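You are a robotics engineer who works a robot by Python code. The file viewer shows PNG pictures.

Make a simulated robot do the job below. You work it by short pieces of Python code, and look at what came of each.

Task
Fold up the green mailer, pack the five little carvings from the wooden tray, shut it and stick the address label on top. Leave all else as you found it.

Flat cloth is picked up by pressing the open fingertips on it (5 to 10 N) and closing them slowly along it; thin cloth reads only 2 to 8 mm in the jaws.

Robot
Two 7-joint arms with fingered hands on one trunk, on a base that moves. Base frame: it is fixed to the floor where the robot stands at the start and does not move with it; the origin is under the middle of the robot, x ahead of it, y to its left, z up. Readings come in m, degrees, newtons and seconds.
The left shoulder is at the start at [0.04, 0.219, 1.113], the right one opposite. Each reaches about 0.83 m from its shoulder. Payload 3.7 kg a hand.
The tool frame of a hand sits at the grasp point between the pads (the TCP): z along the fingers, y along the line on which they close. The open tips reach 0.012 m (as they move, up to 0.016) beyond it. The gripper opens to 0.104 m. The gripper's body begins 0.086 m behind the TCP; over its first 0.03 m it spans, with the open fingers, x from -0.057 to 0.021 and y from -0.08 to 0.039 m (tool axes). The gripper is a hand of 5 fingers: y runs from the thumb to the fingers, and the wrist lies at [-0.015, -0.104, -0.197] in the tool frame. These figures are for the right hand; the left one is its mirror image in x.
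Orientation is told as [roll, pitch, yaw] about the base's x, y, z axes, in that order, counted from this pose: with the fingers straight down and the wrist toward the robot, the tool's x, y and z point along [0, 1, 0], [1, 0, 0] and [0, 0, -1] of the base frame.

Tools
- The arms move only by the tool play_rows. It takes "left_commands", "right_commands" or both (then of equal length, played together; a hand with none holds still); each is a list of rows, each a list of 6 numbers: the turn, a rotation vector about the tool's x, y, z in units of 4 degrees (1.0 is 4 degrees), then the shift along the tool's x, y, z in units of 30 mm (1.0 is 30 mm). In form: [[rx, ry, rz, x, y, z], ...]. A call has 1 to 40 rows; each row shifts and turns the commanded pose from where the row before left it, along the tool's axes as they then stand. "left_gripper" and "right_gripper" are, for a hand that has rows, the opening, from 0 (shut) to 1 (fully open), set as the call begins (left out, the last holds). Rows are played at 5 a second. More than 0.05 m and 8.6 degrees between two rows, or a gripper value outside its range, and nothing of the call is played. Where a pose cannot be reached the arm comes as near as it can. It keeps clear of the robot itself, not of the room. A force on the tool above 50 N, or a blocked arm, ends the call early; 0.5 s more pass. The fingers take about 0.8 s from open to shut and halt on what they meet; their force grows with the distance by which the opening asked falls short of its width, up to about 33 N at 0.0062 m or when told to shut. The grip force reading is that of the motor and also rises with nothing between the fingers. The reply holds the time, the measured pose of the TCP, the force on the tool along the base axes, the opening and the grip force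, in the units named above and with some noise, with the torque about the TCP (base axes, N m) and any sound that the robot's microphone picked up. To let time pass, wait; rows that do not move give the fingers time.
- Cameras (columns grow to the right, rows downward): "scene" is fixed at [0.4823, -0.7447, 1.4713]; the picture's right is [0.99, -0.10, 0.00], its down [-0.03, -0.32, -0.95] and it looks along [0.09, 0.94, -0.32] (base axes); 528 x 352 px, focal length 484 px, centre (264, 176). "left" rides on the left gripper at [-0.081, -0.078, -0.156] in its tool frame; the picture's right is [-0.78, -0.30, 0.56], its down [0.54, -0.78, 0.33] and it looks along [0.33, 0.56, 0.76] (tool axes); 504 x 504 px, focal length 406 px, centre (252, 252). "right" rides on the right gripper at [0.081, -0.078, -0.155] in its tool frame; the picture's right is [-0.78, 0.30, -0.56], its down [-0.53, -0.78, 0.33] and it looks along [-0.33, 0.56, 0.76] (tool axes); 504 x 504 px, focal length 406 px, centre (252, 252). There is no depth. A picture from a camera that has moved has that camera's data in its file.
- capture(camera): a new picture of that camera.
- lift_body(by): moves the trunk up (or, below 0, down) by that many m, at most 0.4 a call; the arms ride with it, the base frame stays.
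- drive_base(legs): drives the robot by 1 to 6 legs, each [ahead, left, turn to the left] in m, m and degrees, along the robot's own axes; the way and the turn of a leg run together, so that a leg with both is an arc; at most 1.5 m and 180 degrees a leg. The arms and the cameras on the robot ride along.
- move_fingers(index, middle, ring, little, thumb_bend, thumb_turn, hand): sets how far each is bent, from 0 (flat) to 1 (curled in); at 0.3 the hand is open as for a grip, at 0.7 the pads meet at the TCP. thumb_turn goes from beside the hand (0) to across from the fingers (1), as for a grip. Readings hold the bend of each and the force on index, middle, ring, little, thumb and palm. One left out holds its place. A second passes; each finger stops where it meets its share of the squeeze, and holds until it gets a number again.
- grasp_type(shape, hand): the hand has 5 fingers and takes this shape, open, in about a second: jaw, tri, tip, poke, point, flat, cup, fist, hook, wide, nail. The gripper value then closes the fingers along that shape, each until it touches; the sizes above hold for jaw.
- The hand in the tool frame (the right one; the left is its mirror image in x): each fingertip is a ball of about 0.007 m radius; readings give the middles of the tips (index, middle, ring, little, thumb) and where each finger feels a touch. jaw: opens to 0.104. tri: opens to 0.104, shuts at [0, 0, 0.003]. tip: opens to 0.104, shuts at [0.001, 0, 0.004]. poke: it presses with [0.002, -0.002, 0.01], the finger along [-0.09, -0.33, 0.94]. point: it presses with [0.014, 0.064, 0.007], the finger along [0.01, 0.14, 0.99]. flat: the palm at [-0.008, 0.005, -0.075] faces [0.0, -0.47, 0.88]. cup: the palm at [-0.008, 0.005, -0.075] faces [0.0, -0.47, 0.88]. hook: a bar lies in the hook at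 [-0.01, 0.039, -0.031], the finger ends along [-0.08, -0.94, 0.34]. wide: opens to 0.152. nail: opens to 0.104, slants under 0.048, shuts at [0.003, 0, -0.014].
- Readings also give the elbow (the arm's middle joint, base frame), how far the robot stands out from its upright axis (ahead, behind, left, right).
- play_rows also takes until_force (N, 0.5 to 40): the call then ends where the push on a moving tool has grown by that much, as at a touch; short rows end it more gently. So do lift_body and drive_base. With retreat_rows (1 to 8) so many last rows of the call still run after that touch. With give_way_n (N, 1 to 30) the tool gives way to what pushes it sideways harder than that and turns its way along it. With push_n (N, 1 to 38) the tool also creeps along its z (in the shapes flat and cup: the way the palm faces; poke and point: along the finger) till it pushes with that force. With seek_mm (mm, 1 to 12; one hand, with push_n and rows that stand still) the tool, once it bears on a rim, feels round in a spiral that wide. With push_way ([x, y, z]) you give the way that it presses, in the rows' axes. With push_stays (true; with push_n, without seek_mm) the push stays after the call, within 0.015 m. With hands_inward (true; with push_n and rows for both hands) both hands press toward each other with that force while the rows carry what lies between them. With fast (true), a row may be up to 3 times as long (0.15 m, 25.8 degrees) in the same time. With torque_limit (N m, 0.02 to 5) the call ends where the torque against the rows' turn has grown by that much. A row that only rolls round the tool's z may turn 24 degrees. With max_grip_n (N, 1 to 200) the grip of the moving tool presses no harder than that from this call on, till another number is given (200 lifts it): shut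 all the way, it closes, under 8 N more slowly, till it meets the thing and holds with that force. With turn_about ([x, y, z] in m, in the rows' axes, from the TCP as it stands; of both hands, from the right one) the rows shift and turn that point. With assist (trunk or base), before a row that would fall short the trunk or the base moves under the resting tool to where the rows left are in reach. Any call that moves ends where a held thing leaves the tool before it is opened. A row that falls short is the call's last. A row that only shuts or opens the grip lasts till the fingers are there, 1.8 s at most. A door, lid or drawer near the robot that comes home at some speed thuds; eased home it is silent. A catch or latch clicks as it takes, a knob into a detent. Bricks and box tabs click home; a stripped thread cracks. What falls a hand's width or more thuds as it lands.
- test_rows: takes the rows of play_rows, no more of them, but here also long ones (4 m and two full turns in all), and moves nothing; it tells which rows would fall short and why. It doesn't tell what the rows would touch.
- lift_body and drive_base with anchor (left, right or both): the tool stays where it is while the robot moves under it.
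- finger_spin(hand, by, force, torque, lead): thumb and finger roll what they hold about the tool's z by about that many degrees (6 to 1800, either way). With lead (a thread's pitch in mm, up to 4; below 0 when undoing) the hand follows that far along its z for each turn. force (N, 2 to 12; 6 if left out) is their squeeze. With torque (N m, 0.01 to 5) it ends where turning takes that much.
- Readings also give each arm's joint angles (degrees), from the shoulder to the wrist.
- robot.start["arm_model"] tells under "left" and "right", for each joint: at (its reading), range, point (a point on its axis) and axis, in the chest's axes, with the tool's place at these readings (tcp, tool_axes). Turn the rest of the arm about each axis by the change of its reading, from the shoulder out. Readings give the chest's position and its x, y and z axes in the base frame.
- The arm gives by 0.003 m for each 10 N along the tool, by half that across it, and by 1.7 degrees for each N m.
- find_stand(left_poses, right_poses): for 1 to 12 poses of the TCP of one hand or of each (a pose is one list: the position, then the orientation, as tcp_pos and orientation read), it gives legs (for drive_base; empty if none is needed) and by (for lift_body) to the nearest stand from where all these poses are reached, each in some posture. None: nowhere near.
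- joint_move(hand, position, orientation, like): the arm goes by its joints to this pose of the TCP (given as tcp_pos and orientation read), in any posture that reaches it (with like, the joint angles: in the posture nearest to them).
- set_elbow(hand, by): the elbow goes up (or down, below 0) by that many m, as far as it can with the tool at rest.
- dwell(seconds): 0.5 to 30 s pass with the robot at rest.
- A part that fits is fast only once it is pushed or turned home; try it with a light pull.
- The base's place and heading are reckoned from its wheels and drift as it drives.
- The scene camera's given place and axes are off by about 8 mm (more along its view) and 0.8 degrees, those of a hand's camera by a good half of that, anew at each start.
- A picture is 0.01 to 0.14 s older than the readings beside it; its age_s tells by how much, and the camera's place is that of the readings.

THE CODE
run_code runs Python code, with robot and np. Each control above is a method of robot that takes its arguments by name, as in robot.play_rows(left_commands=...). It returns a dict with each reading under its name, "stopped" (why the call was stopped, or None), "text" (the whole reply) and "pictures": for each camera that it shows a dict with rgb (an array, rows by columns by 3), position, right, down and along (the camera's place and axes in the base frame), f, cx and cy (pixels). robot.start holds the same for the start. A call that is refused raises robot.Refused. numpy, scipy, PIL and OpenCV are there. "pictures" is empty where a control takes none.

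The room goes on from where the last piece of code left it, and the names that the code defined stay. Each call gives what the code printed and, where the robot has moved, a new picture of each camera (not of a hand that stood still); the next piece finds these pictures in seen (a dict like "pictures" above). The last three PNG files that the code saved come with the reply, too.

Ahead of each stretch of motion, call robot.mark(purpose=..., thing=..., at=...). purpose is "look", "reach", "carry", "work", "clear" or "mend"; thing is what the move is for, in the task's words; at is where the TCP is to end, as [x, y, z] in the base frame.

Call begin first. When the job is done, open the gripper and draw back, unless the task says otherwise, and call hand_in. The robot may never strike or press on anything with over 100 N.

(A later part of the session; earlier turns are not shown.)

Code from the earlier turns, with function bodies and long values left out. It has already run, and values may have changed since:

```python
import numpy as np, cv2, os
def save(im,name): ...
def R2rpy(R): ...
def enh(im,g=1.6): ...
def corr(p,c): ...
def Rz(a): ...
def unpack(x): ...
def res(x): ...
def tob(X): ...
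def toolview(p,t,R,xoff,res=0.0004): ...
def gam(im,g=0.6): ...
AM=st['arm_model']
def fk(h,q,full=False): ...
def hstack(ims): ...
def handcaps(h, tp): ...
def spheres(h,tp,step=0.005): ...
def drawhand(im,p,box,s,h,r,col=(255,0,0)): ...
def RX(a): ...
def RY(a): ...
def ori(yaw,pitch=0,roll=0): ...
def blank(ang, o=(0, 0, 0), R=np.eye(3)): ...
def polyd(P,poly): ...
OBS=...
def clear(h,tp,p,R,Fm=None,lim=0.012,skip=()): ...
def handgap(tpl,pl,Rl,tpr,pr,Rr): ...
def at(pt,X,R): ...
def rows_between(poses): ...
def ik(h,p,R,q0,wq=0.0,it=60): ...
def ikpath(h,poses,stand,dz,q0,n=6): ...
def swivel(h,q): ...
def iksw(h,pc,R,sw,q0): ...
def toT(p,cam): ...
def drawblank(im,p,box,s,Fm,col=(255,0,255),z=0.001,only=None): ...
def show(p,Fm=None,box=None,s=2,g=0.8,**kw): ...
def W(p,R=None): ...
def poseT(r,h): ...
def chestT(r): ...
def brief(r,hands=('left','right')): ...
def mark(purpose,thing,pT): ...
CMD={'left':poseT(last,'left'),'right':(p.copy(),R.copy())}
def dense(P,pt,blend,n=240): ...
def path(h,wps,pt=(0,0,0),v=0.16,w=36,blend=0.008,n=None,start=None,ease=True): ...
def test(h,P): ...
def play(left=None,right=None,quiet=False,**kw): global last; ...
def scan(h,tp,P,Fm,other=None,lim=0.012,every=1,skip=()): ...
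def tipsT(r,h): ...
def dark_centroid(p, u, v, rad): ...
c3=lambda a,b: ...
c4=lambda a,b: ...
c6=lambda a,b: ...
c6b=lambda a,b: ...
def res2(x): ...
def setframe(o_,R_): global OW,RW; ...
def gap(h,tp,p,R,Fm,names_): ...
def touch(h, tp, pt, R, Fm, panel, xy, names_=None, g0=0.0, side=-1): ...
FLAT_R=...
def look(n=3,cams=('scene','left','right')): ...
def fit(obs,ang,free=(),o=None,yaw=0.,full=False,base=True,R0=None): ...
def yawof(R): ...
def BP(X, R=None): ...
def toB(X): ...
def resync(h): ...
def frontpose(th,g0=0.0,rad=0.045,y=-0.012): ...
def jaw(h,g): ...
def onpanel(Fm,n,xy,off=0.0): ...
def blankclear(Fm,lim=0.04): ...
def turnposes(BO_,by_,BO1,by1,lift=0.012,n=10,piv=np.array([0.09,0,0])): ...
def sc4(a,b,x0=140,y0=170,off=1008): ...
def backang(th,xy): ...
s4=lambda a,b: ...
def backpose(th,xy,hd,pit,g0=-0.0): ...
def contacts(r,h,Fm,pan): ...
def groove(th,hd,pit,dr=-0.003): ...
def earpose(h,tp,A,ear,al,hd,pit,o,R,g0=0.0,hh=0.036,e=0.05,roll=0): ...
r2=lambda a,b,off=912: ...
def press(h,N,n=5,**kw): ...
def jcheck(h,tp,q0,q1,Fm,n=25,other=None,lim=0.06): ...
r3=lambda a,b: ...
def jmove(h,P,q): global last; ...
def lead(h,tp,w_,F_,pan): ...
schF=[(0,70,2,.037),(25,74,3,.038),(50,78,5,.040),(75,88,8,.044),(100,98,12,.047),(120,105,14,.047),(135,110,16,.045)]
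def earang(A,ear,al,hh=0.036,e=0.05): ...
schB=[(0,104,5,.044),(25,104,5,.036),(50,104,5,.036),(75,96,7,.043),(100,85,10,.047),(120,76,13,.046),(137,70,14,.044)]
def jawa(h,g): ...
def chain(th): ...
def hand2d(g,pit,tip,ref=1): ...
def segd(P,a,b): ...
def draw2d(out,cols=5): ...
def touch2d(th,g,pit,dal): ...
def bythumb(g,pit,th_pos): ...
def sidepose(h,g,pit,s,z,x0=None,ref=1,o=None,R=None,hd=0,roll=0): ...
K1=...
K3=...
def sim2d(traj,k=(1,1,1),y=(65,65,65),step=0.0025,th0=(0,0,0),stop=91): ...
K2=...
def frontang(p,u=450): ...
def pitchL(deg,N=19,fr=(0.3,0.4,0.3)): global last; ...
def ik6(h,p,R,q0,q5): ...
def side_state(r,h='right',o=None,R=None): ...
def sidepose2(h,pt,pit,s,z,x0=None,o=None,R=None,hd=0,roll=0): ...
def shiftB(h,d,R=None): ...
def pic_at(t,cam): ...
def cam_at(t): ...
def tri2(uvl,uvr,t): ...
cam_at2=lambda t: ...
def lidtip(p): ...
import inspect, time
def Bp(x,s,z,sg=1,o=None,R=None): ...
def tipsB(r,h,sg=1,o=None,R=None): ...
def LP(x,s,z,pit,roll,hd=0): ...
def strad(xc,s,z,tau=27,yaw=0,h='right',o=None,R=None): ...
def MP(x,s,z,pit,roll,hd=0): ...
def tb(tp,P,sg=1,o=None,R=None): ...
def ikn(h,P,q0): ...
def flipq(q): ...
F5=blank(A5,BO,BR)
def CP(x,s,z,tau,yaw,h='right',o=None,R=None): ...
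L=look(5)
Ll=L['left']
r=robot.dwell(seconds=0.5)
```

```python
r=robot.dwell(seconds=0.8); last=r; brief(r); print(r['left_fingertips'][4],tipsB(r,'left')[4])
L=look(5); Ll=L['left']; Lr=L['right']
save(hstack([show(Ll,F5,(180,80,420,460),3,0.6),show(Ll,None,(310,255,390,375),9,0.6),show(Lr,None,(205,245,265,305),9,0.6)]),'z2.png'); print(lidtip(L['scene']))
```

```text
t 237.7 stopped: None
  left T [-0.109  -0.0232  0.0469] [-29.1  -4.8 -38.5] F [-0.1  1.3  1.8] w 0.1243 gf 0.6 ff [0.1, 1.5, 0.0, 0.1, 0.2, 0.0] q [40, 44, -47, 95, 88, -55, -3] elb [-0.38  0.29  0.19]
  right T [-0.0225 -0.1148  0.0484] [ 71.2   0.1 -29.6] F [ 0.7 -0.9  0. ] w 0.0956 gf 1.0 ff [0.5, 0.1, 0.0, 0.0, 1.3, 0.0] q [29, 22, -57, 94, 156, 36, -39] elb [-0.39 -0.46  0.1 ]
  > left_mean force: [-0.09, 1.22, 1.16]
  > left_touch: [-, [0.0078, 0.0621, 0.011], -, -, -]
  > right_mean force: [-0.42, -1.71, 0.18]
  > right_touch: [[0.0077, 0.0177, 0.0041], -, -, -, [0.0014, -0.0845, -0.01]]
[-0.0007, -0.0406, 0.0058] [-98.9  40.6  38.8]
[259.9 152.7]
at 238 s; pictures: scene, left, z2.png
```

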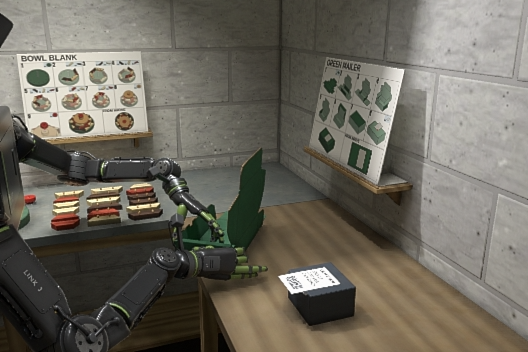

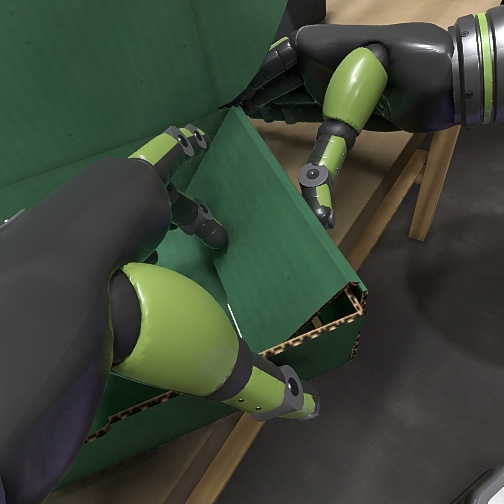

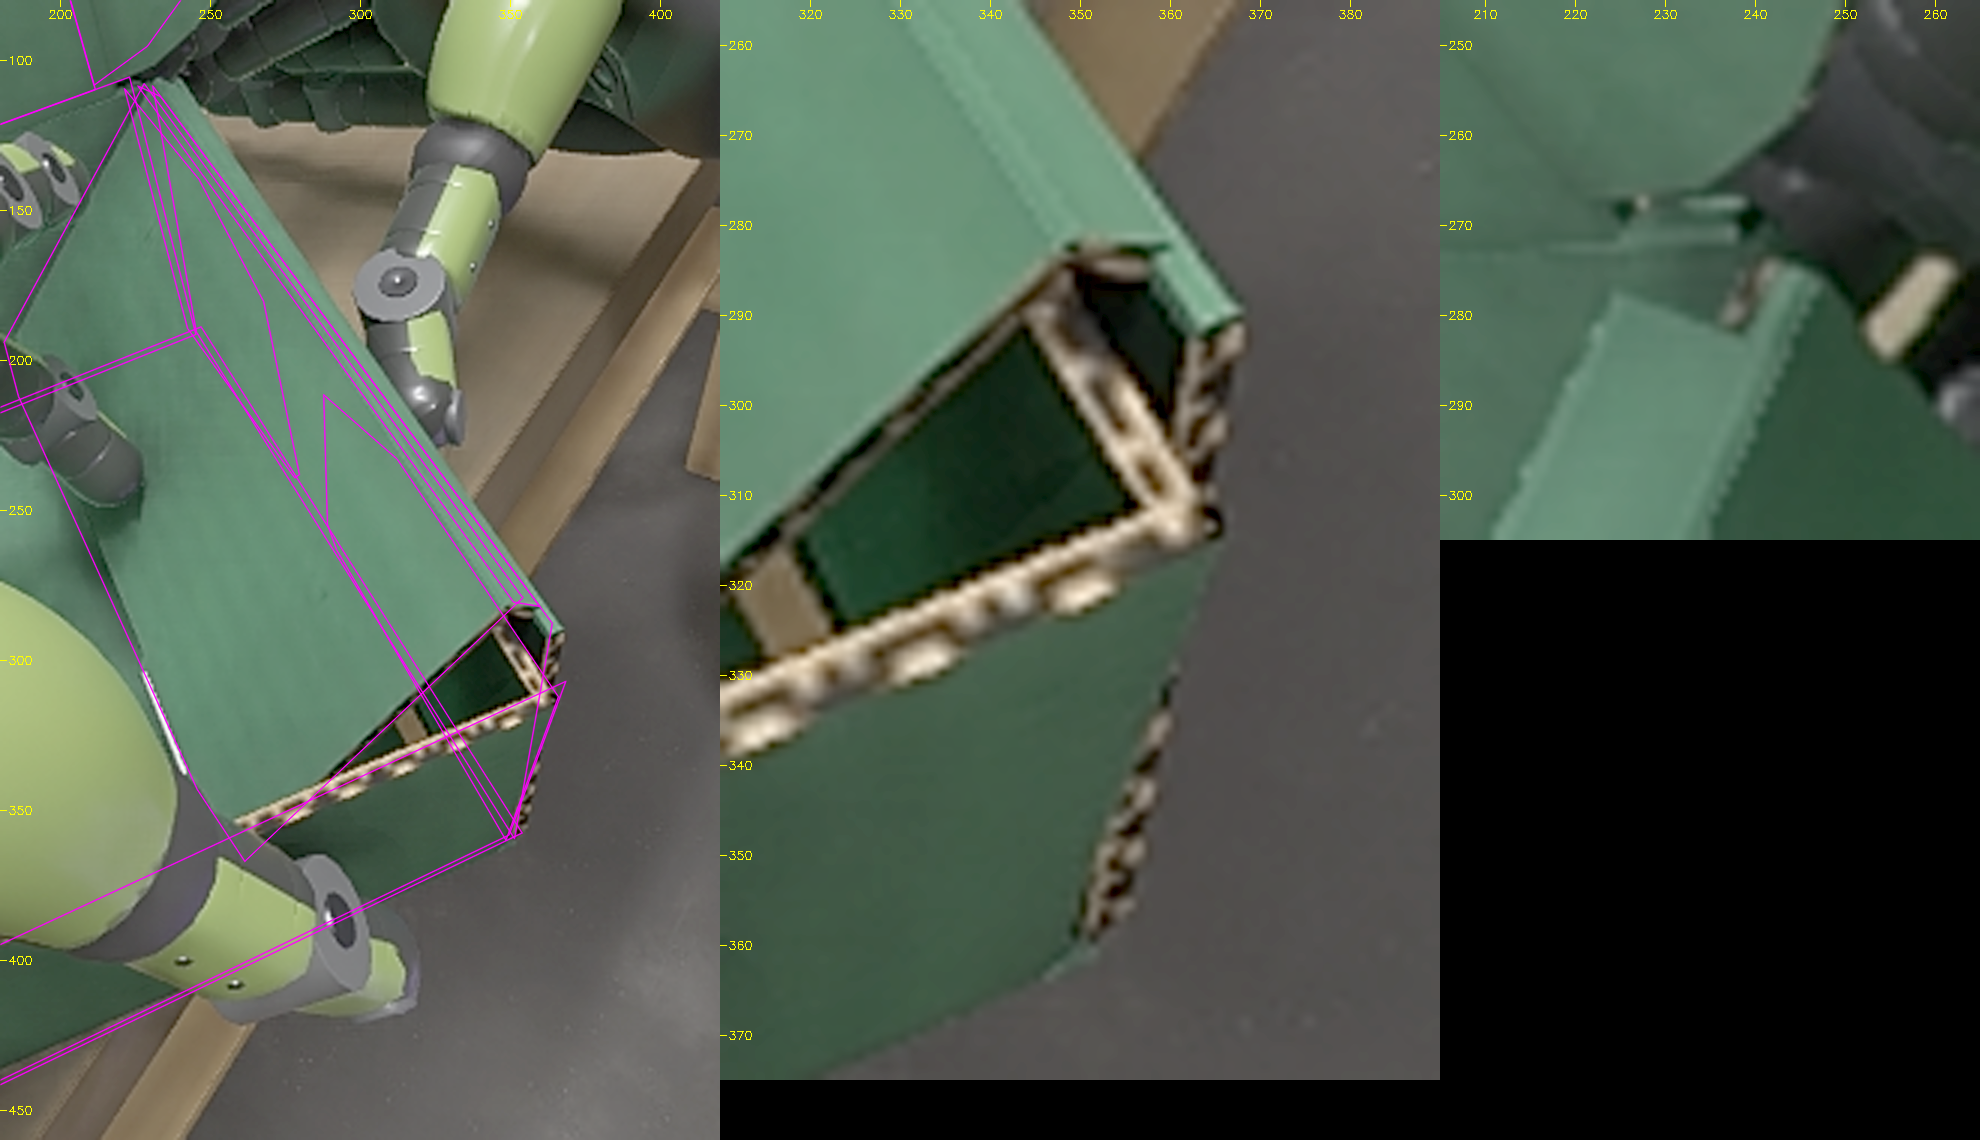

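```python
Rm=CMD['left'][1]; mL=np.array([0.011,0.059,0.004])
def MQ(x,s,z): return at(mL,Bp(x,s,z),Rm)
PL=path('left',[MQ(0.006,0.029,0.0435),MQ(0.009,0.0175,0.0465)],pt=mL,v=0.025,blend=0.004)
mark('work','green mailer: inner wall of the right side',PL[-1][0])
r=play(left=PL,until_force=10); brief(r,('right',)); print(tipsB(r,'left'),tipsB(r,'right')[[0,4]],r['left_bend'])
L=look(5); Ll=L['left']; Lr=L['right']
save(hstack([show(Ll,None,(140,80,420,460),3,0.6),show(Lr,None,(20,230,300,504),3,0.6)]),'z2.png')
```

```text
t 239.5 stopped: None
  left T [-0.1139 -0.0459  0.0482] [-28.8  -4.6 -38.2] F [-0.1  3.3 -0.5] w 0.1264 gf 1.9 ff [0.0, 2.7, 0.0, 0.1, 1.1, 0.0] q [42, 44, -50, 97, 85, -53, 3] elb [-0.38  0.29  0.19]
  > left_touch: [-, [0.0087, 0.0612, 0.0124], -, -, [-0.0011, -0.0308, -0.0241]]
  > right_touch: [[0.0043, 0.0179, 0.0041], -, -, -, [0.0016, -0.0846, -0.0105]]
  > left joints allow a turn about the tool's z of: [140.0, -180.0]
  off plan left [ 1.4  1.6 -1.9] 0.6
t 239.5 stopped: None
  right T [-0.0237 -0.1159  0.0491] [ 70.9   0.1 -29.4] F [-0.6 -3.3  0.5] w 0.096 gf 1.7 ff [0.5, 0.1, 0.0, 0.0, 2.8, 0.0] q [29, 22, -57, 95, 156, 36, -39] elb [-0.39 -0.46  0.1 ]
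  > left_touch: [-, [0.0087, 0.0612, 0.0124], -, -, [-0.0011, -0.0308, -0.0241]]
  > right_touch: [[0.0043, 0.0179, 0.0041], -, -, -, [0.0016, -0.0846, -0.0105]]
  > left joints allow a turn about the tool's z of: [140.0, -180.0]
[[ 42.5  10.5  82.8]
 [  9.7  22.1  42.9]
 [ 32.9  40.6  48. ]
 [ 10.5  58.9  49. ]
 [-92.6  18.8  40.7]] [[ 87.9  12.7  52.3]
 [-20.4 -12.4  53.6]] [0.0, 0.3, 0.15, 0.31, 0.33, 0.99]
at 239 s; pictures: scene, left, z2.png
```

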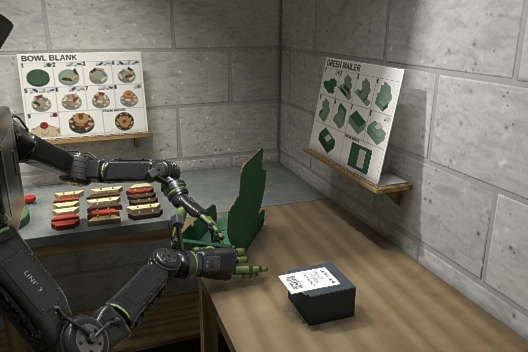

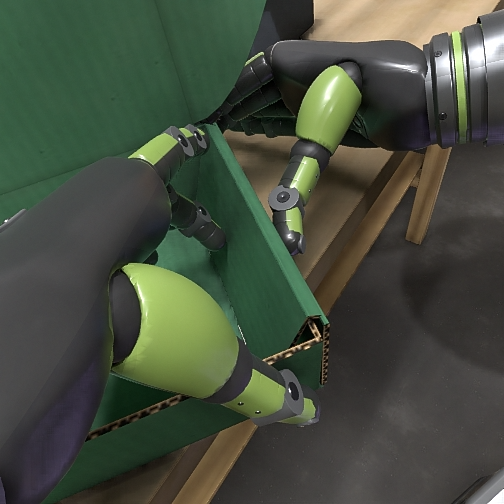

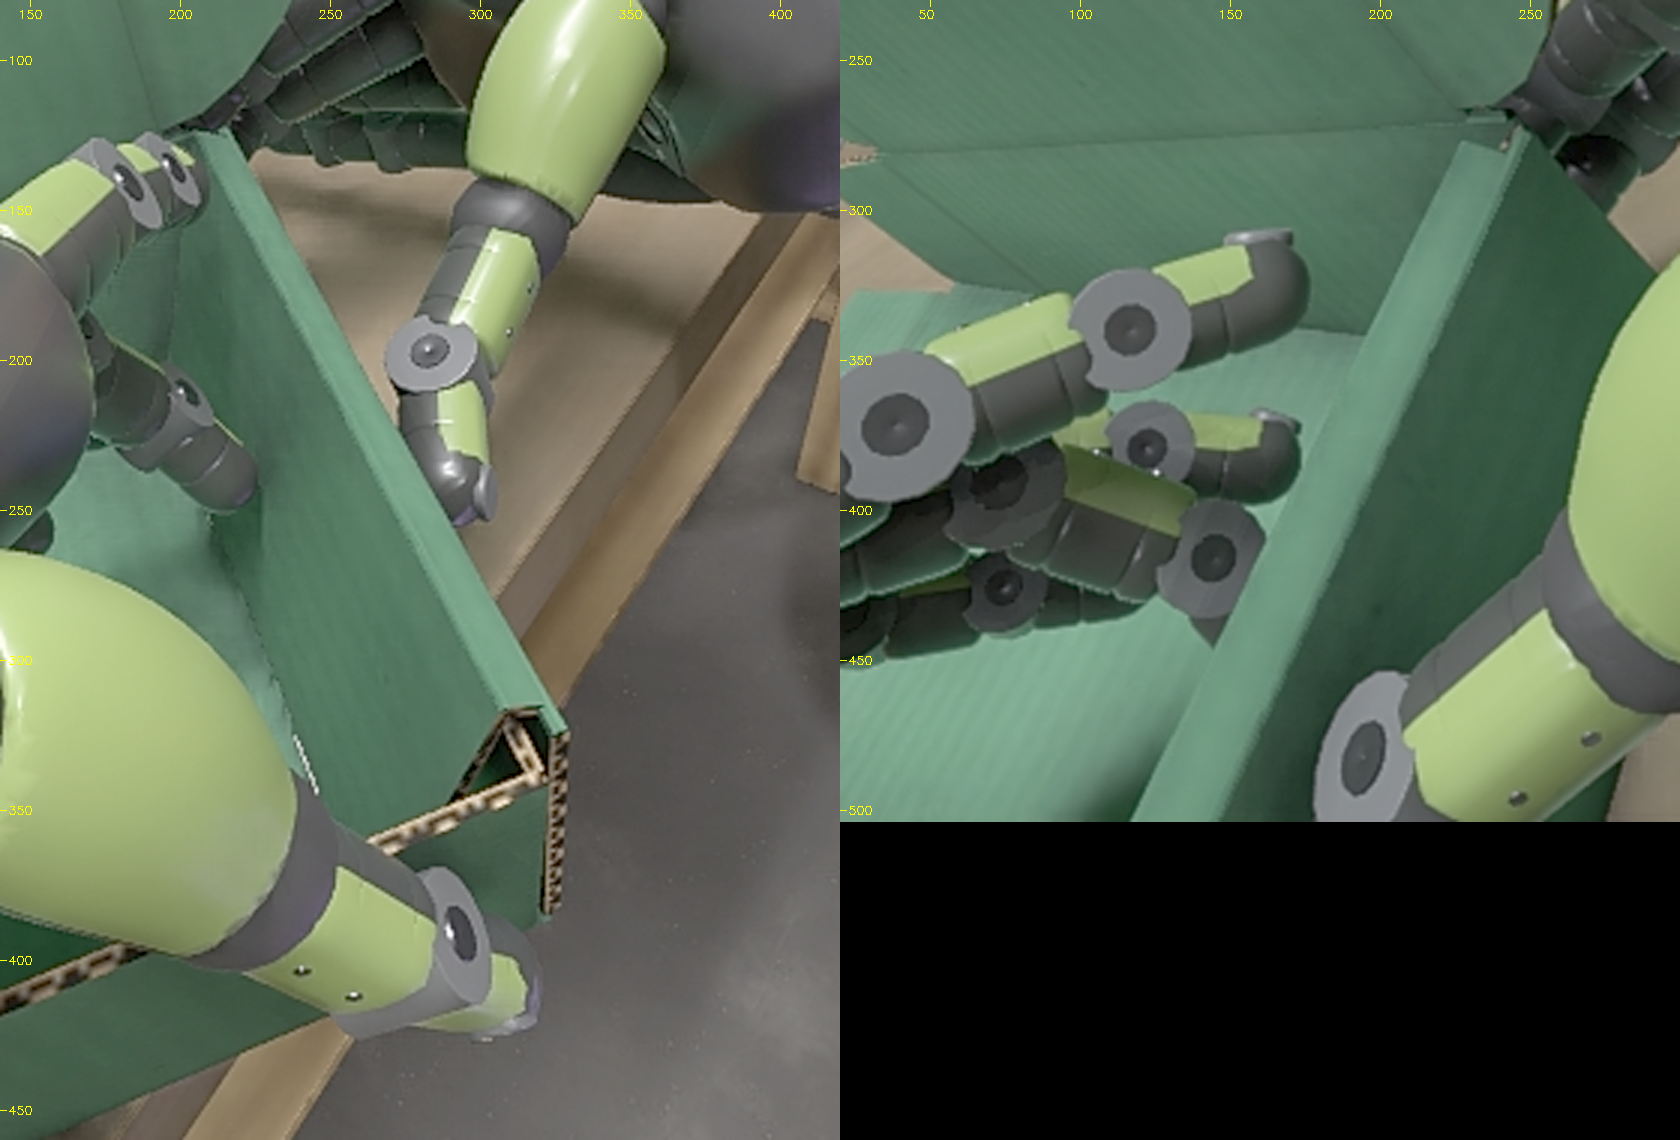

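```python
PL=path('left',[MQ(0.009,0.003,0.049)],pt=mL,v=0.02)
mark('work','green mailer: inner wall of the right side',PL[-1][0])
r=play(left=PL,until_force=8); brief(r,('right',)); print(tipsB(r,'left'),tipsB(r,'right')[[0,4]],r['left_bend'])
L=look(5); Ll=L['left']; Lr=L['right']
save(hstack([show(Ll,None,(140,80,420,460),3,0.6),show(Lr,None,(20,230,300,504),3,0.6)]),'z2.png')
```

```text
t 241.2 stopped: None
  left T [-0.1221 -0.0572  0.0499] [-28.8  -4.4 -38. ] F [ 0.7  5.1 -0.9] w 0.1264 gf 2.9 ff [0.1, 4.0, 0.1, 0.1, 1.1, 0.1] q [42, 43, -51, 100, 82, -53, 6] elb [-0.38  0.28  0.18]
  > left_touch: [-, [0.0096, 0.0621, 0.0115], -, -, [-0.0012, -0.0311, -0.0219]]
  > right_touch: [[0.0096, 0.0189, 0.0049], -, -, -, [0.0013, -0.0841, -0.0093]]
  > left joints allow a turn about the tool's z of: [150.0, -180.0]
  off plan left [ 1.   2.4 -2.7] 0.9
t 241.2 stopped: None
  right T [-0.0241 -0.1163  0.049 ] [ 70.9   0.2 -29.3] F [-2.3 -4.7  0.2] w 0.0967 gf 3.0 ff [1.6, 0.1, 0.0, 0.0, 3.8, 0.0] q [29, 22, -57, 95, 157, 36, -39] elb [-0.39 -0.46  0.1 ]
  > left_touch: [-, [0.0096, 0.0621, 0.0115], -, -, [-0.0012, -0.0311, -0.0219]]
  > right_touch: [[0.0096, 0.0189, 0.0049], -, -, -, [0.0013, -0.0841, -0.0093]]
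  > left joints allow a turn about the tool's z of: [150.0, -180.0]
[[ 41.8  -3.2  84.1]
 [  9.5   8.3  44.1]
 [ 32.   26.9  49.4]
 [  9.5  45.2  50.5]
 [-93.5   4.7  42.5]] [[ 85.9  16.   55.9]
 [-20.5 -13.1  53.6]] [0.0, 0.3, 0.15, 0.31, 0.33, 0.99]
at 241 s; pictures: scene, left, z2.png
```

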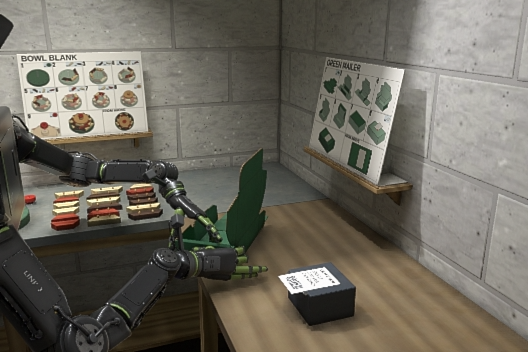

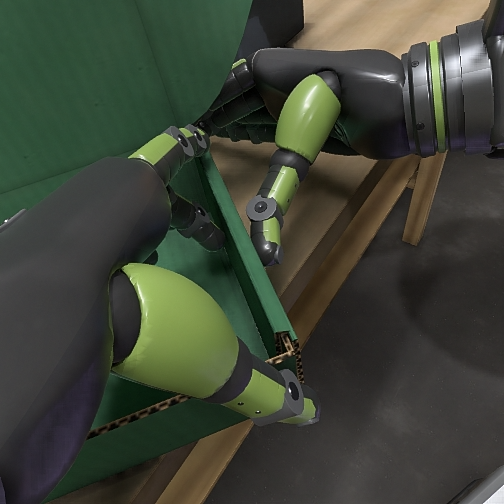

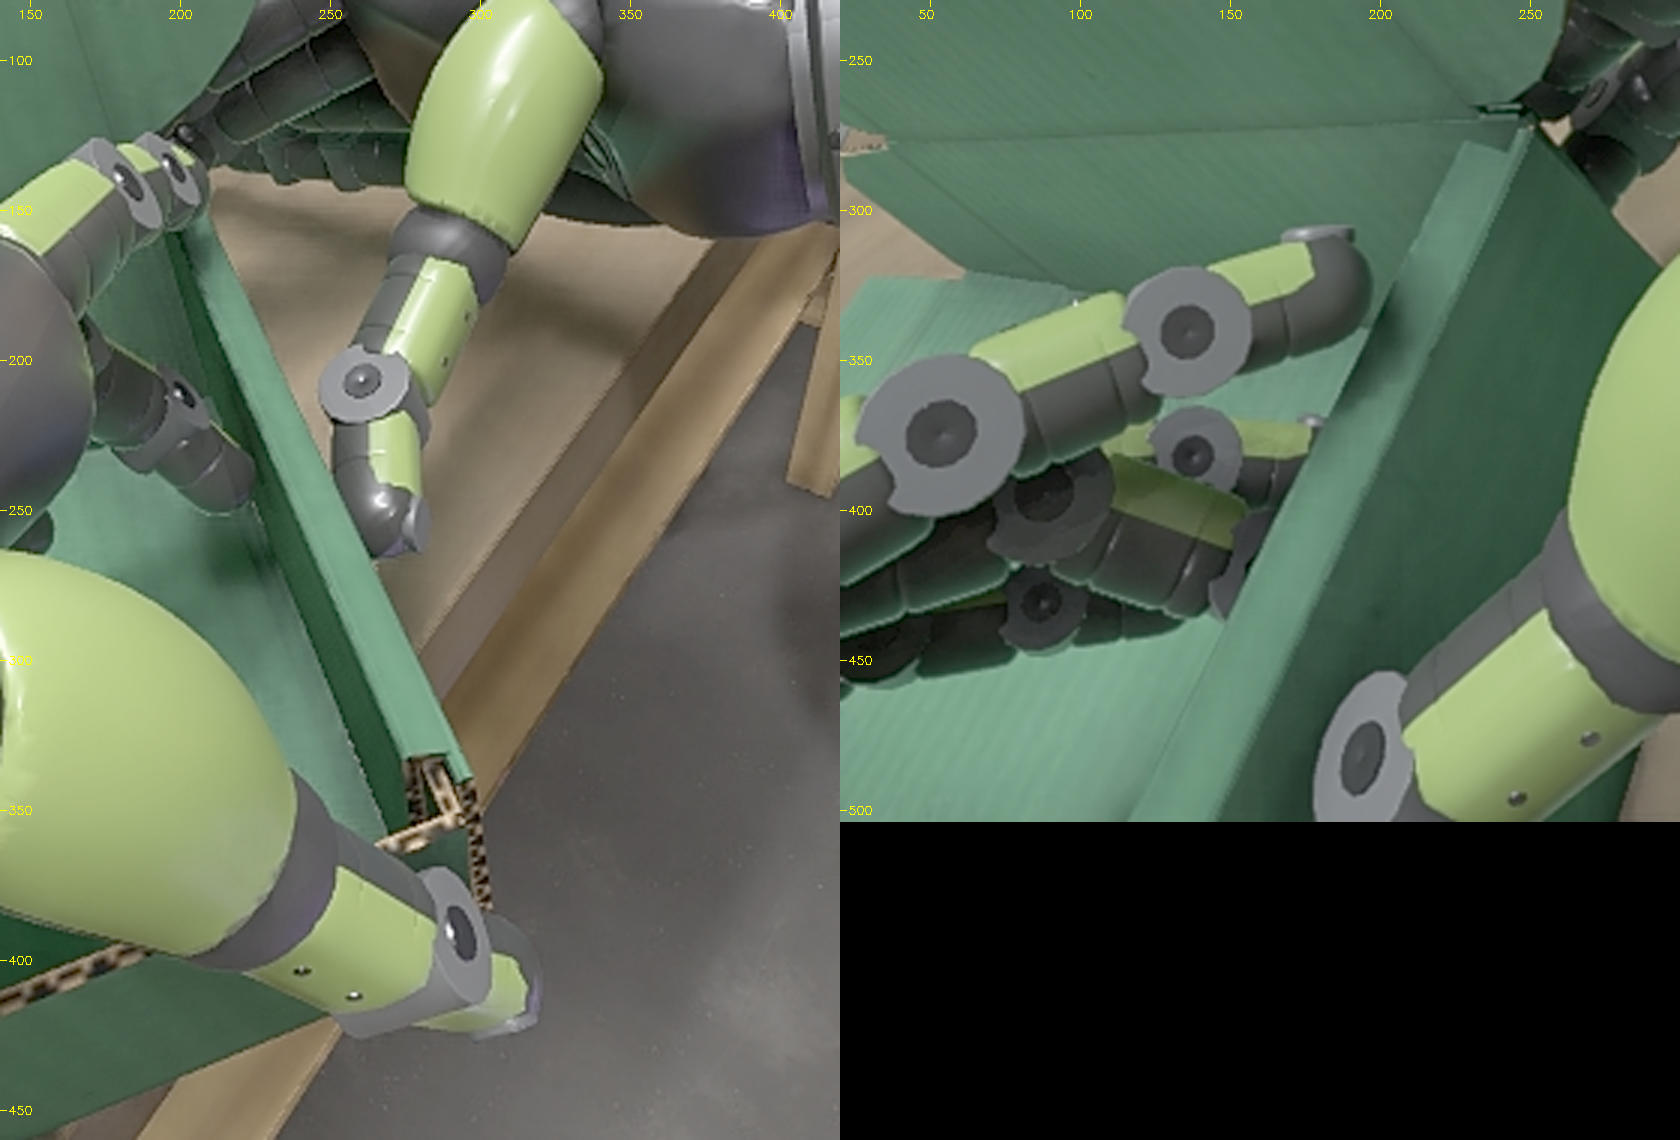

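```python
PL=path('left',[MQ(0.009,0.002,0.026)],pt=mL,v=0.02)
mark('work','green mailer: top of the right side wall',PL[-1][0])
r=play(left=PL,until_force=22); brief(r,('right',)); print(tipsB(r,'left'),tipsB(r,'right')[[0,4]],r['left_bend'])
L=look(5); Ll=L['left']; Lr=L['right']
save(hstack([show(Ll,None,(140,80,420,460),3,0.6),show(Lr,None,(20,230,300,504),3,0.6)]),'z2.png')
```

```text
t 243.1 stopped: None
  left T [-0.1213 -0.0594  0.0349] [-28.7  -6.5 -37.9] F [-0.9  7.   9.7] w 0.1286 gf 6.5 ff [6.8, 5.5, 0.0, 0.1, 1.6, 0.1] q [39, 43, -50, 98, 82, -50, 3] elb [-0.38  0.28  0.18]
  > left_touch: [[-0.0103, 0.097, -0.0242], [0.01, 0.0625, 0.0114], -, -, [-0.0026, -0.0272, -0.0397]]
  > right_touch: [[0.008, 0.0175, 0.0052], -, -, -, [0.0009, -0.0841, -0.0112]]
  > left joints allow a turn about the tool's z of: [150.0, -180.0]
  off plan left [2.4 1.1 5.3] 1.7
t 243.1 stopped: None
  right T [-0.0238 -0.1156  0.0487] [ 71.    0.1 -29.2] F [-0.7 -4.1  1.1] w 0.0954 gf 2.6 ff [1.6, 0.0, 0.0, 0.0, 4.1, 0.1] q [29, 22, -57, 94, 157, 36, -39] elb [-0.39 -0.46  0.1 ]
  > left_touch: [[-0.0103, 0.097, -0.0242], [0.01, 0.0625, 0.0114], -, -, [-0.0026, -0.0272, -0.0397]]
  > right_touch: [[0.008, 0.0175, 0.0052], -, -, -, [0.0009, -0.0841, -0.0112]]
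  > left joints allow a turn about the tool's z of: [150.0, -180.0]
[[ 42.9  -5.4  75.7]
 [ 10.4   7.9  32.7]
 [ 33.8  25.7  37.4]
 [ 11.2  43.9  37.7]
 [-91.3   2.1  25.8]] [[ 85.   15.5  53.8]
 [-20.9 -12.5  52.9]] [0.0, 0.3, 0.15, 0.31, 0.33, 0.99]
at 243 s; pictures: scene, left, z2.png
```

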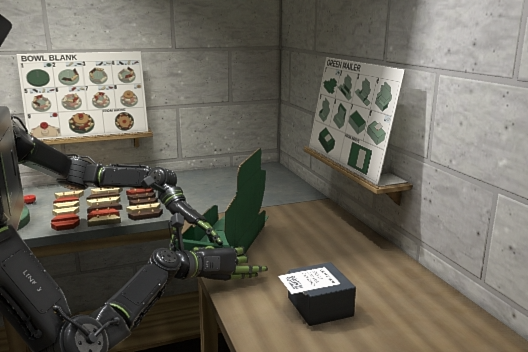

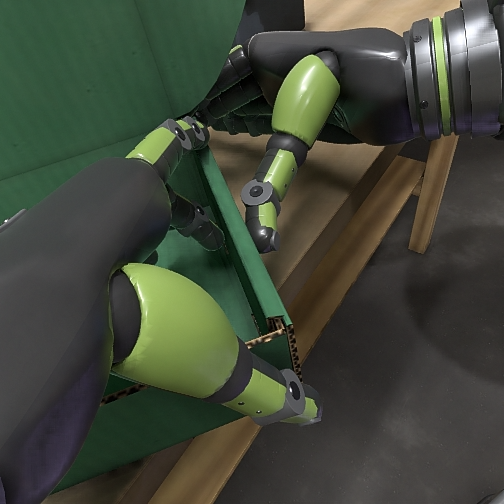

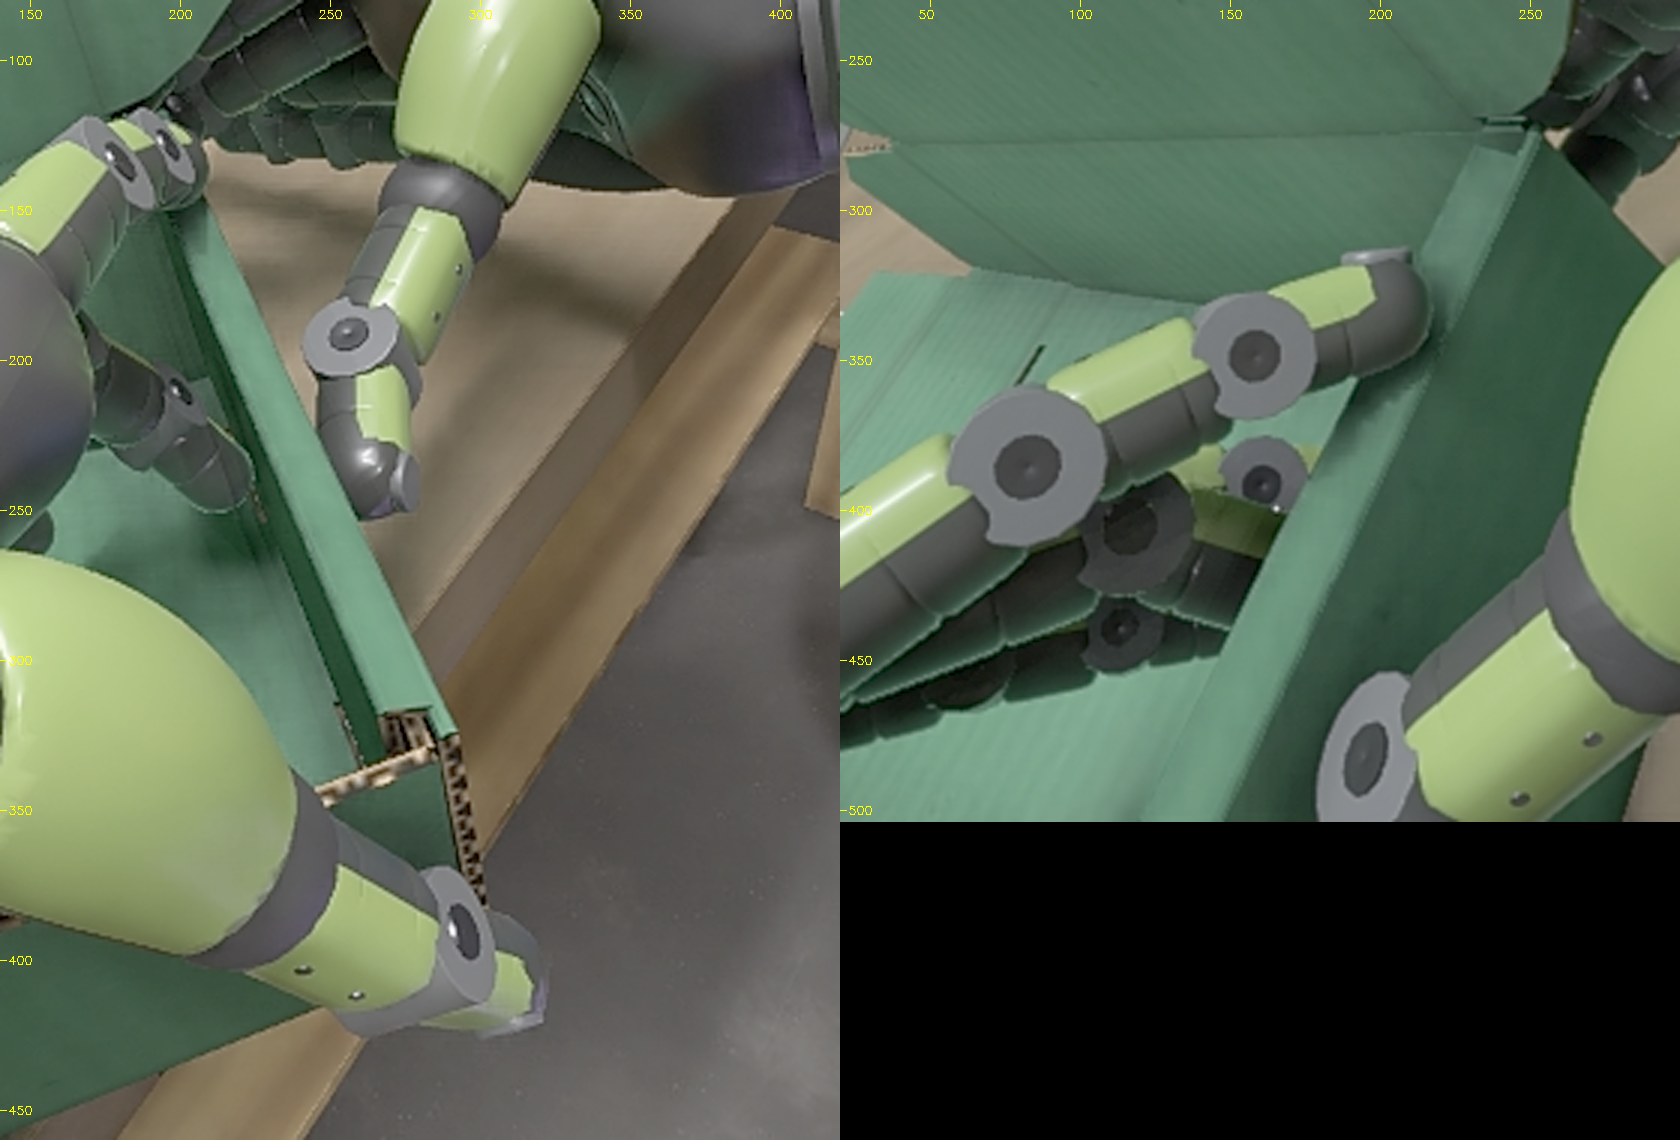

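```python
print([l for l in last['text'].split('\n') if 'ound' in l or 'lick' in l or 'hear' in l])
PL=path('left',[MQ(0.009,0.003,0.010)],pt=mL,v=0.02)
mark('work','green mailer: top of the right side wall',PL[-1][0])
r=play(left=PL,until_force=15); brief(r,('right',)); print(tipsB(r,'left'),tipsB(r,'right')[[0,4]],r['left_bend'])
L=look(5); Ll=L['left']; Lr=L['right']
save(hstack([show(Ll,None,(180,170,340,380),5,0.6),show(Lr,None,(20,230,300,504),3,0.6)]),'z2.png')
```

```text
[]
t 245.0 stopped: None
  left T [-0.1197 -0.0586  0.0236] [-28.7  -8.3 -38.1] F [-2.5  5.4 15.5] w 0.1333 gf 10.5 ff [15.5, 3.6, 0.1, 0.0, 1.9, 0.0] q [37, 42, -50, 97, 83, -47, -1] elb [-0.39  0.28  0.17]
  > left_touch: [[-0.0142, 0.1012, -0.0293], [0.0103, 0.0634, 0.0111], -, -, [-0.003, -0.023, -0.0505]]
  > right_touch: [[0.0074, 0.018, 0.0048], -, -, -, [0.0009, -0.0842, -0.0095]]
  > left joints allow a turn about the tool's z of: [140.0, -180.0]
  > heard: click, click
  off plan left [ 3.5  1.1 10. ] 3.4
t 245.0 stopped: None
  right T [-0.0239 -0.1156  0.049 ] [ 71.    0.1 -29.3] F [-0.5 -3.  -0.4] w 0.0953 gf 2.3 ff [1.6, 0.0, 0.0, 0.0, 3.3, 0.0] q [29, 22, -57, 94, 157, 36, -39] elb [-0.39 -0.46  0.1 ]
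  > left_touch: [[-0.0142, 0.1012, -0.0293], [0.0103, 0.0634, 0.0111], -, -, [-0.003, -0.023, -0.0505]]
  > right_touch: [[0.0074, 0.018, 0.0048], -, -, -, [0.0009, -0.0842, -0.0095]]
  > left joints allow a turn about the tool's z of: [140.0, -180.0]
  > heard: click, click
[[ 45.7  -3.8  74.6]
 [ 12.4   9.   22.1]
 [ 34.7  27.   28.7]
 [ 12.2  45.3  28.2]
 [-88.6   4.2  13.2]] [[ 84.9  15.4  54.1]
 [-21.1 -12.4  53.2]] [0.0, 0.29, 0.15, 0.31, 0.33, 0.99]
at 245 s; pictures: scene, left, z2.png
```

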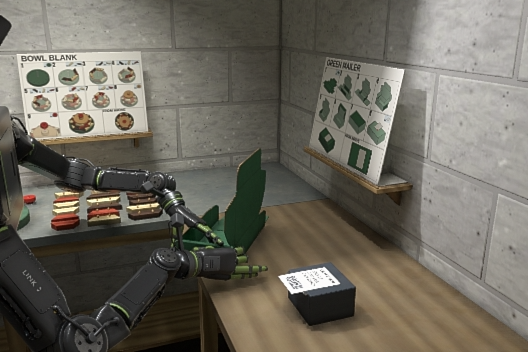

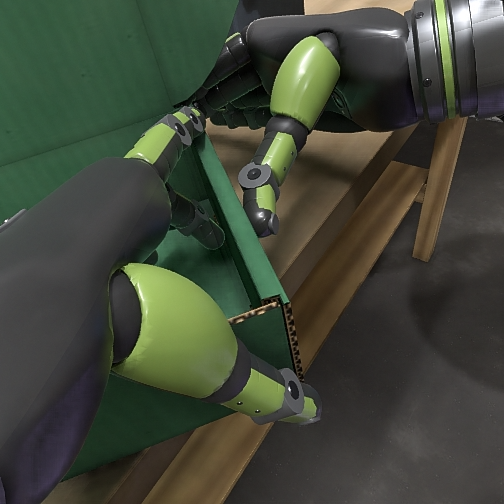

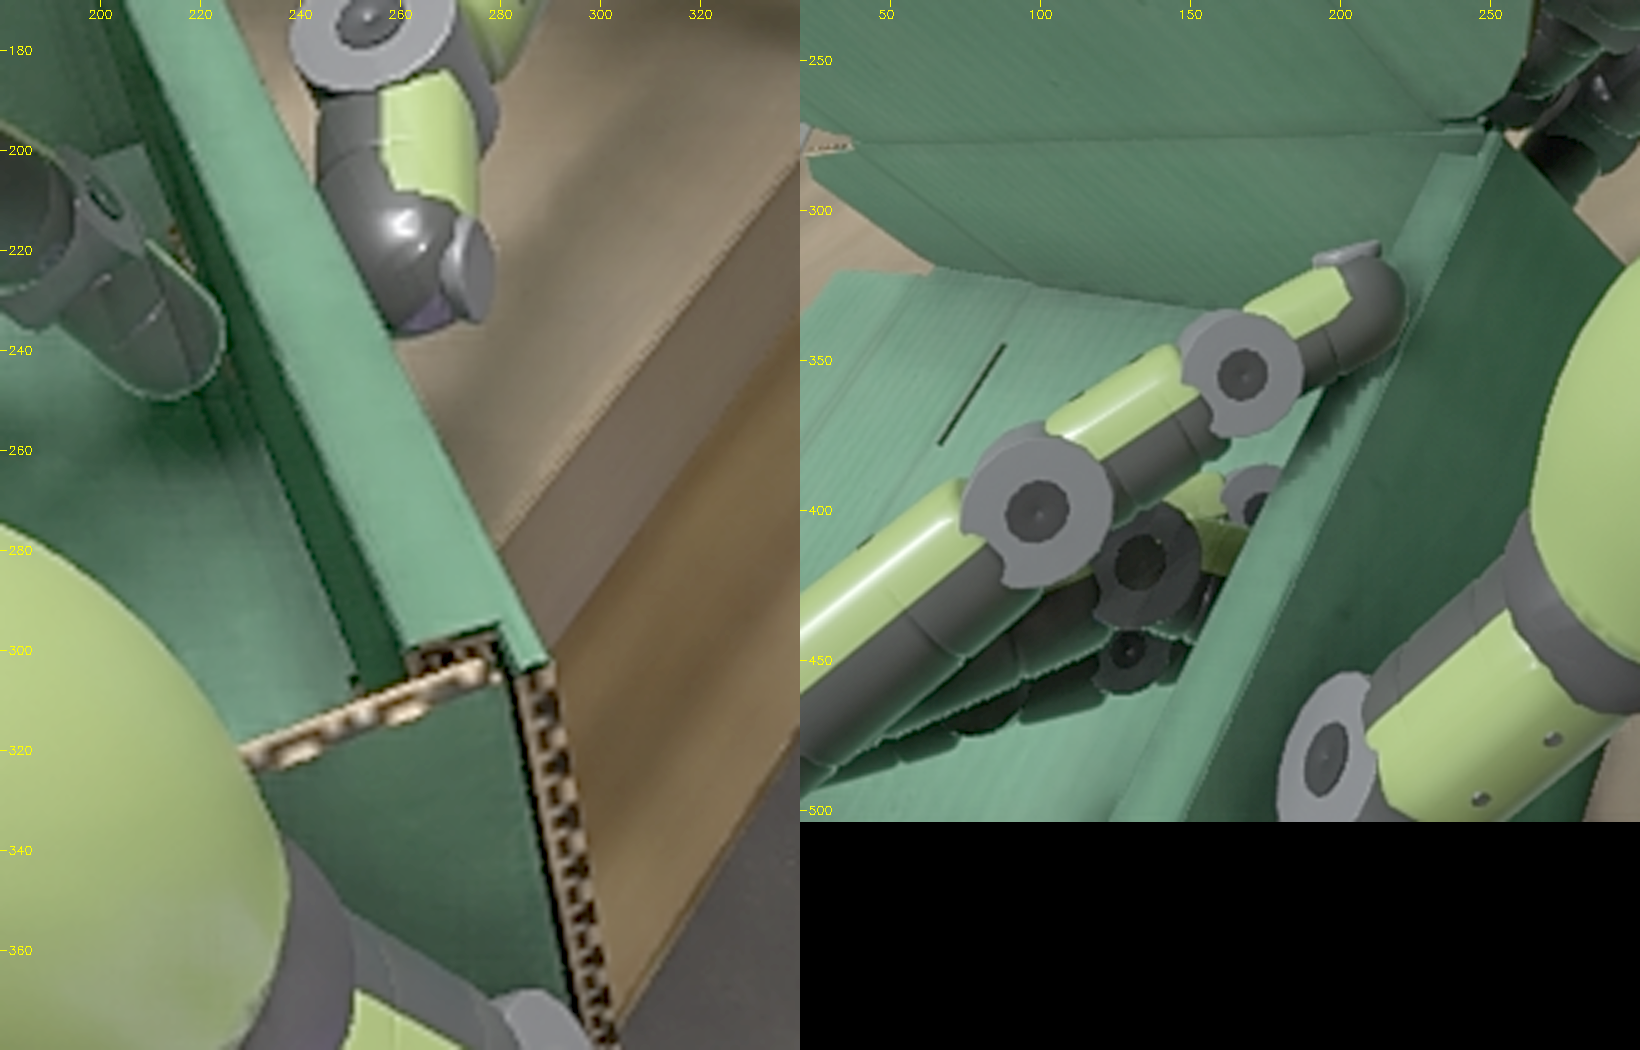

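```python
print(schB,schF); print(K1,K2,K3); print(chestT(last))
print(AM['left']['range'])
```

```text
[(0, 104, 5, 0.044), (25, 104, 5, 0.036), (50, 104, 5, 0.036), (75, 96, 7, 0.043), (100, 85, 10, 0.047), (120, 76, 13, 0.046), (137, 70, 14, 0.044)] [(0, 70, 2, 0.037), (25, 74, 3, 0.038), (50, 78, 5, 0.04), (75, 88, 8, 0.044), (100, 98, 12, 0.047), (120, 105, 14, 0.047), (135, 110, 16, 0.045)]
[(0.5, -56, -0.178, -0.03), (0.5, -64, -0.15, -0.055), (0.5, -64, -0.108, -0.05), (0.5, -64, -0.106, -0.012), (0.5, -64, -0.101, 0.016), (0.5, -64, -0.089, 0.045), (0.5, -64, -0.07, 0.068)] [(0.5, -64, -0.045, 0.094), (0.5, -64, -0.015, 0.11), (0.5, -62, 0.012, 0.113), (0.5, -56, 0.031, 0.105), (0.5, -44, np.float64(0.040737754178378126), np.float64(0.09246310112024483)), (0.5, -30, np.float64(0.0502737020535574), np.float64(0.07820096189432334)), (0.5, -16, np.float64(0.05531798966159287), np.float64(0.06102581029583146))] [(0.32, -6, np.float64(0.037653494679893526), np.float64(0.04373386530467619)), (0.2, 0, np.float64(0.026299999999999997), np.float64(0.0348)), (0.07, 0, np.float64(0.01378), np.float64(0.03293)), (0.07, 14, np.float64(0.012859332353137558), np.float64(0.027571763738924088))]
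(array([-0.5873, -0.1393,  0.3576]), array([[ 1.    , -0.0001, -0.    ],
       [ 0.0001,  1.    ,  0.001 ],
       [ 0.    , -0.0011,  1.    ]]))
[[-66.0, 170.0], [-23.0, 147.0], [-147.0, 147.0], [2.0, 144.0], [-164.0, 164.0], [-115.0, 115.0], [-172.0, 172.0]]
at 245 s; pictures: none, as the robot has not moved
```

```python
FLAT_L=FLAT_R*[-1,1,1]
A8=dict(F=88,B=88,eFR=90,eBR=90,SR=90,rimR=90,IR=90)
def leftposes(o,yaw):
    R=Rz(yaw); out={}
    for al,hd,pit,e in schB[::2]: out['B%d'%al]=(earpose('left',FLAT_L,A8,'eBL',al,yaw-hd,pit,o,R,0,0.031,e)[0],FLAT_L)
    for al,hd,pit,e in schF[::2]: out['F%d'%al]=(earpose('left',FLAT_L,A8,'eFL',al,yaw-hd,pit,o,R,0,0.033,e)[0],FLAT_L)
    for i,(g,pit,s,z) in enumerate(K1+K2+K3):
        if i in (0,2,4,6,8,10,12,14,16): out['S%d'%i]=(sidepose('left',g,pit,s,z,-0.015,1,o,R),jawa('left',g))
    return out
def bestik(h,P,cp_,cR_,sws=(10,25,40,55),q0=None):
    res=[]
    for sw in sws:
        q,c,mg=iksw(h,cR_.T@(P[0]-cp_),cR_.T@P[1],sw,np.array([30,25,-45,100,(60 if h=='left' else -40),-40,0.]) if q0 is None else q0)
        if c<1e-3: res.append((mg,sw,q))
    return max(res,key=lambda t:t[0]) if res else None
def armclear(h,q,cp_,cR_):
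    X,T_,pts,axs=fk(h,q,True); E=cp_+cR_@pts[3]; Wr=cp_+cR_@pts[5]; S=cp_+cR_@pts[1]
    Q=np.vstack([S+(E-S)*t for t in np.linspace(0,1,6)]+[E+(Wr-E)*t for t in np.linspace(0,1,8)]); best=(9,'')
    for n,(lo,hi) in OBS.items():
        d=np.linalg.norm(np.maximum(np.maximum(np.array(lo)-Q,Q-np.array(hi)),0),axis=1).min()-0.058
        if d<best[0]: best=(d,n)
    return best[1],round(best[0]*1000),np.round(E,2)
def report(o,yaw,cx,cy,ch):
    cp_=np.array([cx,cy,0.358]); cR_=Rz(ch); R=Rz(yaw)
    print('box',o,yaw,'chest',cx,cy,ch,blankclear(blank(A8,o,R)))
    for k,(P,tp) in leftposes(o,yaw).items():
        b=bestik('left',P,cp_,cR_)
        print('  ',k,None if b is None else (round(b[0]),b[1],np.round(b[2]).astype(int).tolist(),armclear('left',b[2],cp_,cR_)),clear('left',tp,*P,None,0.03,skip=('table',)))
    for nm_,P in (('pinch',(o+R@[-0.076,-0.01,0.035],R@ori(0,0))),('top',(o+R@[-0.06,0.114,0.085],R@ori(35,-25)))):
        b=bestik('right',P,cp_,cR_); print('  R',nm_,None if b is None else (round(b[0]),b[1],np.round(b[2]).astype(int).tolist()))
report(np.array([0.0,-0.14,-0.001]),52,-0.587,-0.139,0)
```

```text
box [ 0.    -0.14  -0.001] 52 chest -0.587 -0.139 0 {'disp': ('base', 25), 'label': ('F', 37)}
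   B0 (27, 55, [27, 43, -38, 117, 29, -85, 46], ('parts', 59, array([-0.42,  0.28,  0.15]))) 
   B50 (17, 55, [31, 39, -52, 127, 22, -94, 60], ('parts', 54, array([-0.41,  0.27,  0.15]))) 
   B100 (5, 55, [48, 22, -66, 115, 27, -110, 88], ('parts', 105, array([-0.32,  0.18,  0.16]))) 
   B137 (4, 55, [55, 12, -66, 96, 33, -111, 98], ('parts', 158, array([-0.29,  0.13,  0.19]))) 
   F0 (-9, 10, [17, -11, -59, 108, -31, -124, 75], ('bench', 207, array([-0.45,  0.  ,  0.07]))) 
   F50 (-5, 10, [16, -5, -52, 116, -25, -120, 63], ('bench', 177, array([-0.45,  0.03,  0.06]))) 
   F100 (5, 55, [47, 22, -69, 122, 30, -110, 82], ('parts', 103, array([-0.32,  0.18,  0.16]))) 
   F135 (10, 55, [49, 23, -63, 118, 38, -105, 67], ('parts', 106, array([-0.32,  0.19,  0.17]))) 
   S0 (33, 40, [-31, 10, 13, 100, 124, -53, -116], ('bench', 8, array([-0.69,  0.14,  0.08]))) bench:wrist 17
   S2 (27, 25, [-18, 9, 2, 83, 137, -54, -132], ('bench', 57, array([-0.63,  0.13,  0.06]))) 
   S4 (32, 25, [-22, 11, 2, 100, 132, -44, -120], ('bench', 57, array([-0.65,  0.14,  0.06]))) 
   S6 (35, 25, [-19, 15, -3, 109, 127, -33, -111], ('bench', 60, array([-0.63,  0.16,  0.06]))) 
   S8 (33, 25, [-9, 19, -12, 111, 119, -20, -99], ('bench', 44, array([-0.58,  0.18,  0.06]))) 
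   S10 (34, 25, [0, 19, -19, 110, 74, -17, -53], ('bench', 43, array([-0.53,  0.18,  0.06]))) 
   S12 (30, 25, [13, 18, -23, 114, 32, -51, -7], ('bench', 55, array([-0.46,  0.17,  0.07]))) 
   S14 (37, 40, [34, 23, -39, 107, 35, -73, 10], ('parts', 65, array([-0.37,  0.19,  0.12]))) 
   S16 (39, 55, [45, 30, -54, 105, 42, -71, 19], ('parts', 85, array([-0.34,  0.22,  0.17]))) 
  R pinch (49, 55, [51, 26, -53, 85, 59, -65, -9])
  R top (51, 55, [47, 28, -53, 92, 96, -55, -50])
at 245 s; pictures: none, as the robot has not moved
```

```python
def summary(o,yaw,cx,cy,ch,LP_):
    cp_=np.array([cx,cy,0.358]); cR_=Rz(ch); R=Rz(yaw); out=[]
    for k in ('B0','B137','F0','F135','S0','S2','S8','S10','S16'):
        P,tp=LP_[k]; b=bestik('left',P,cp_,cR_,sws=(15,35,55))
        out.append('%s:%s'%(k,'--' if b is None else '%d/q6 %d/%d'%(b[0],b[2][5],armclear('left',b[2],cp_,cR_)[1]) if k in('S0','S8','S10') else '%d'%b[0]))
    for nm_,P in (('pinch',(o+R@[-0.076,-0.01,0.035],R@ori(0,0))),('top',(o+R@[-0.06,0.114,0.085],R@ori(35,-25)))):
        b=bestik('right',P,cp_,cR_,sws=(25,50)); out.append('%s:%s'%(nm_,'--' if b is None else '%d,q4 %d'%(b[0],b[2][3])))
    print(cx,cy,ch,' '.join(out))
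t0=time.time()
o1=np.array([0.0,-0.135,-0.001]); LP_=leftposes(o1,52)
for cx,cy,ch in [(-0.65,-0.139,0),(-0.66,-0.2,0),(-0.62,-0.2,15),(-0.65,-0.2,15),(-0.62,-0.26,15),(-0.60,-0.26,25),(-0.63,-0.22,25),(-0.58,-0.32,25)]:
    summary(o1,52,cx,cy,ch,LP_)
print(time.time()-t0)
```

```text
-0.65 -0.139 0 B0:34 B137:11 F0:-3 F135:16 S0:37/q6 -47/3 S2:29 S8:33/q6 -29/75 S10:46/q6 -11/33 S16:48 pinch:39,q4 63 top:42,q4 73
-0.66 -0.2 0 B0:38 B137:12 F0:-2 F135:17 S0:37/q6 -58/3 S2:30 S8:34/q6 -39/123 S10:48/q6 -20/79 S16:49 pinch:31,q4 55 top:34,q4 65
-0.62 -0.2 15 B0:39 B137:14 F0:0 F135:19 S0:40/q6 -56/3 S2:31 S8:32/q6 -38/123 S10:43/q6 -20/81 S16:40 pinch:46,q4 88 top:49,q4 94
-0.65 -0.2 15 B0:42 B137:18 F0:3 F135:22 S0:37/q6 -53/3 S2:31 S8:31/q6 -38/123 S10:41/q6 -21/90 S16:36 pinch:48,q4 79 top:53,q4 87
-0.62 -0.26 15 B0:42 B137:15 F0:1 F135:20 S0:41/q6 -65/3 S2:32 S8:34/q6 -48/123 S10:45/q6 -29/123 S16:46 pinch:47,q4 83 top:48,q4 89
-0.6 -0.26 25 B0:44 B137:17 F0:3 F135:22 S0:40/q6 -65/3 S2:31 S8:31/q6 -48/123 S10:40/q6 -31/132 S16:36 pinch:44,q4 98 top:39,q4 104
-0.63 -0.22 25 B0:42 B137:14 F0:5 F135:24 S0:37/q6 -56/3 S2:29 S8:28/q6 -42/123 S10:35/q6 -26/115 S16:28 pinch:45,q4 94 top:43,q4 100
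-0.58 -0.32 25 B0:45 B137:17 F0:4 F135:22 S0:39/q6 -75/3 S2:32 S8:33/q6 -58/123 S10:44/q6 -40/133 S16:43 pinch:43,q4 96 top:42,q4 101
19.896570682525635
at 245 s; pictures: none, as the robot has not moved
```

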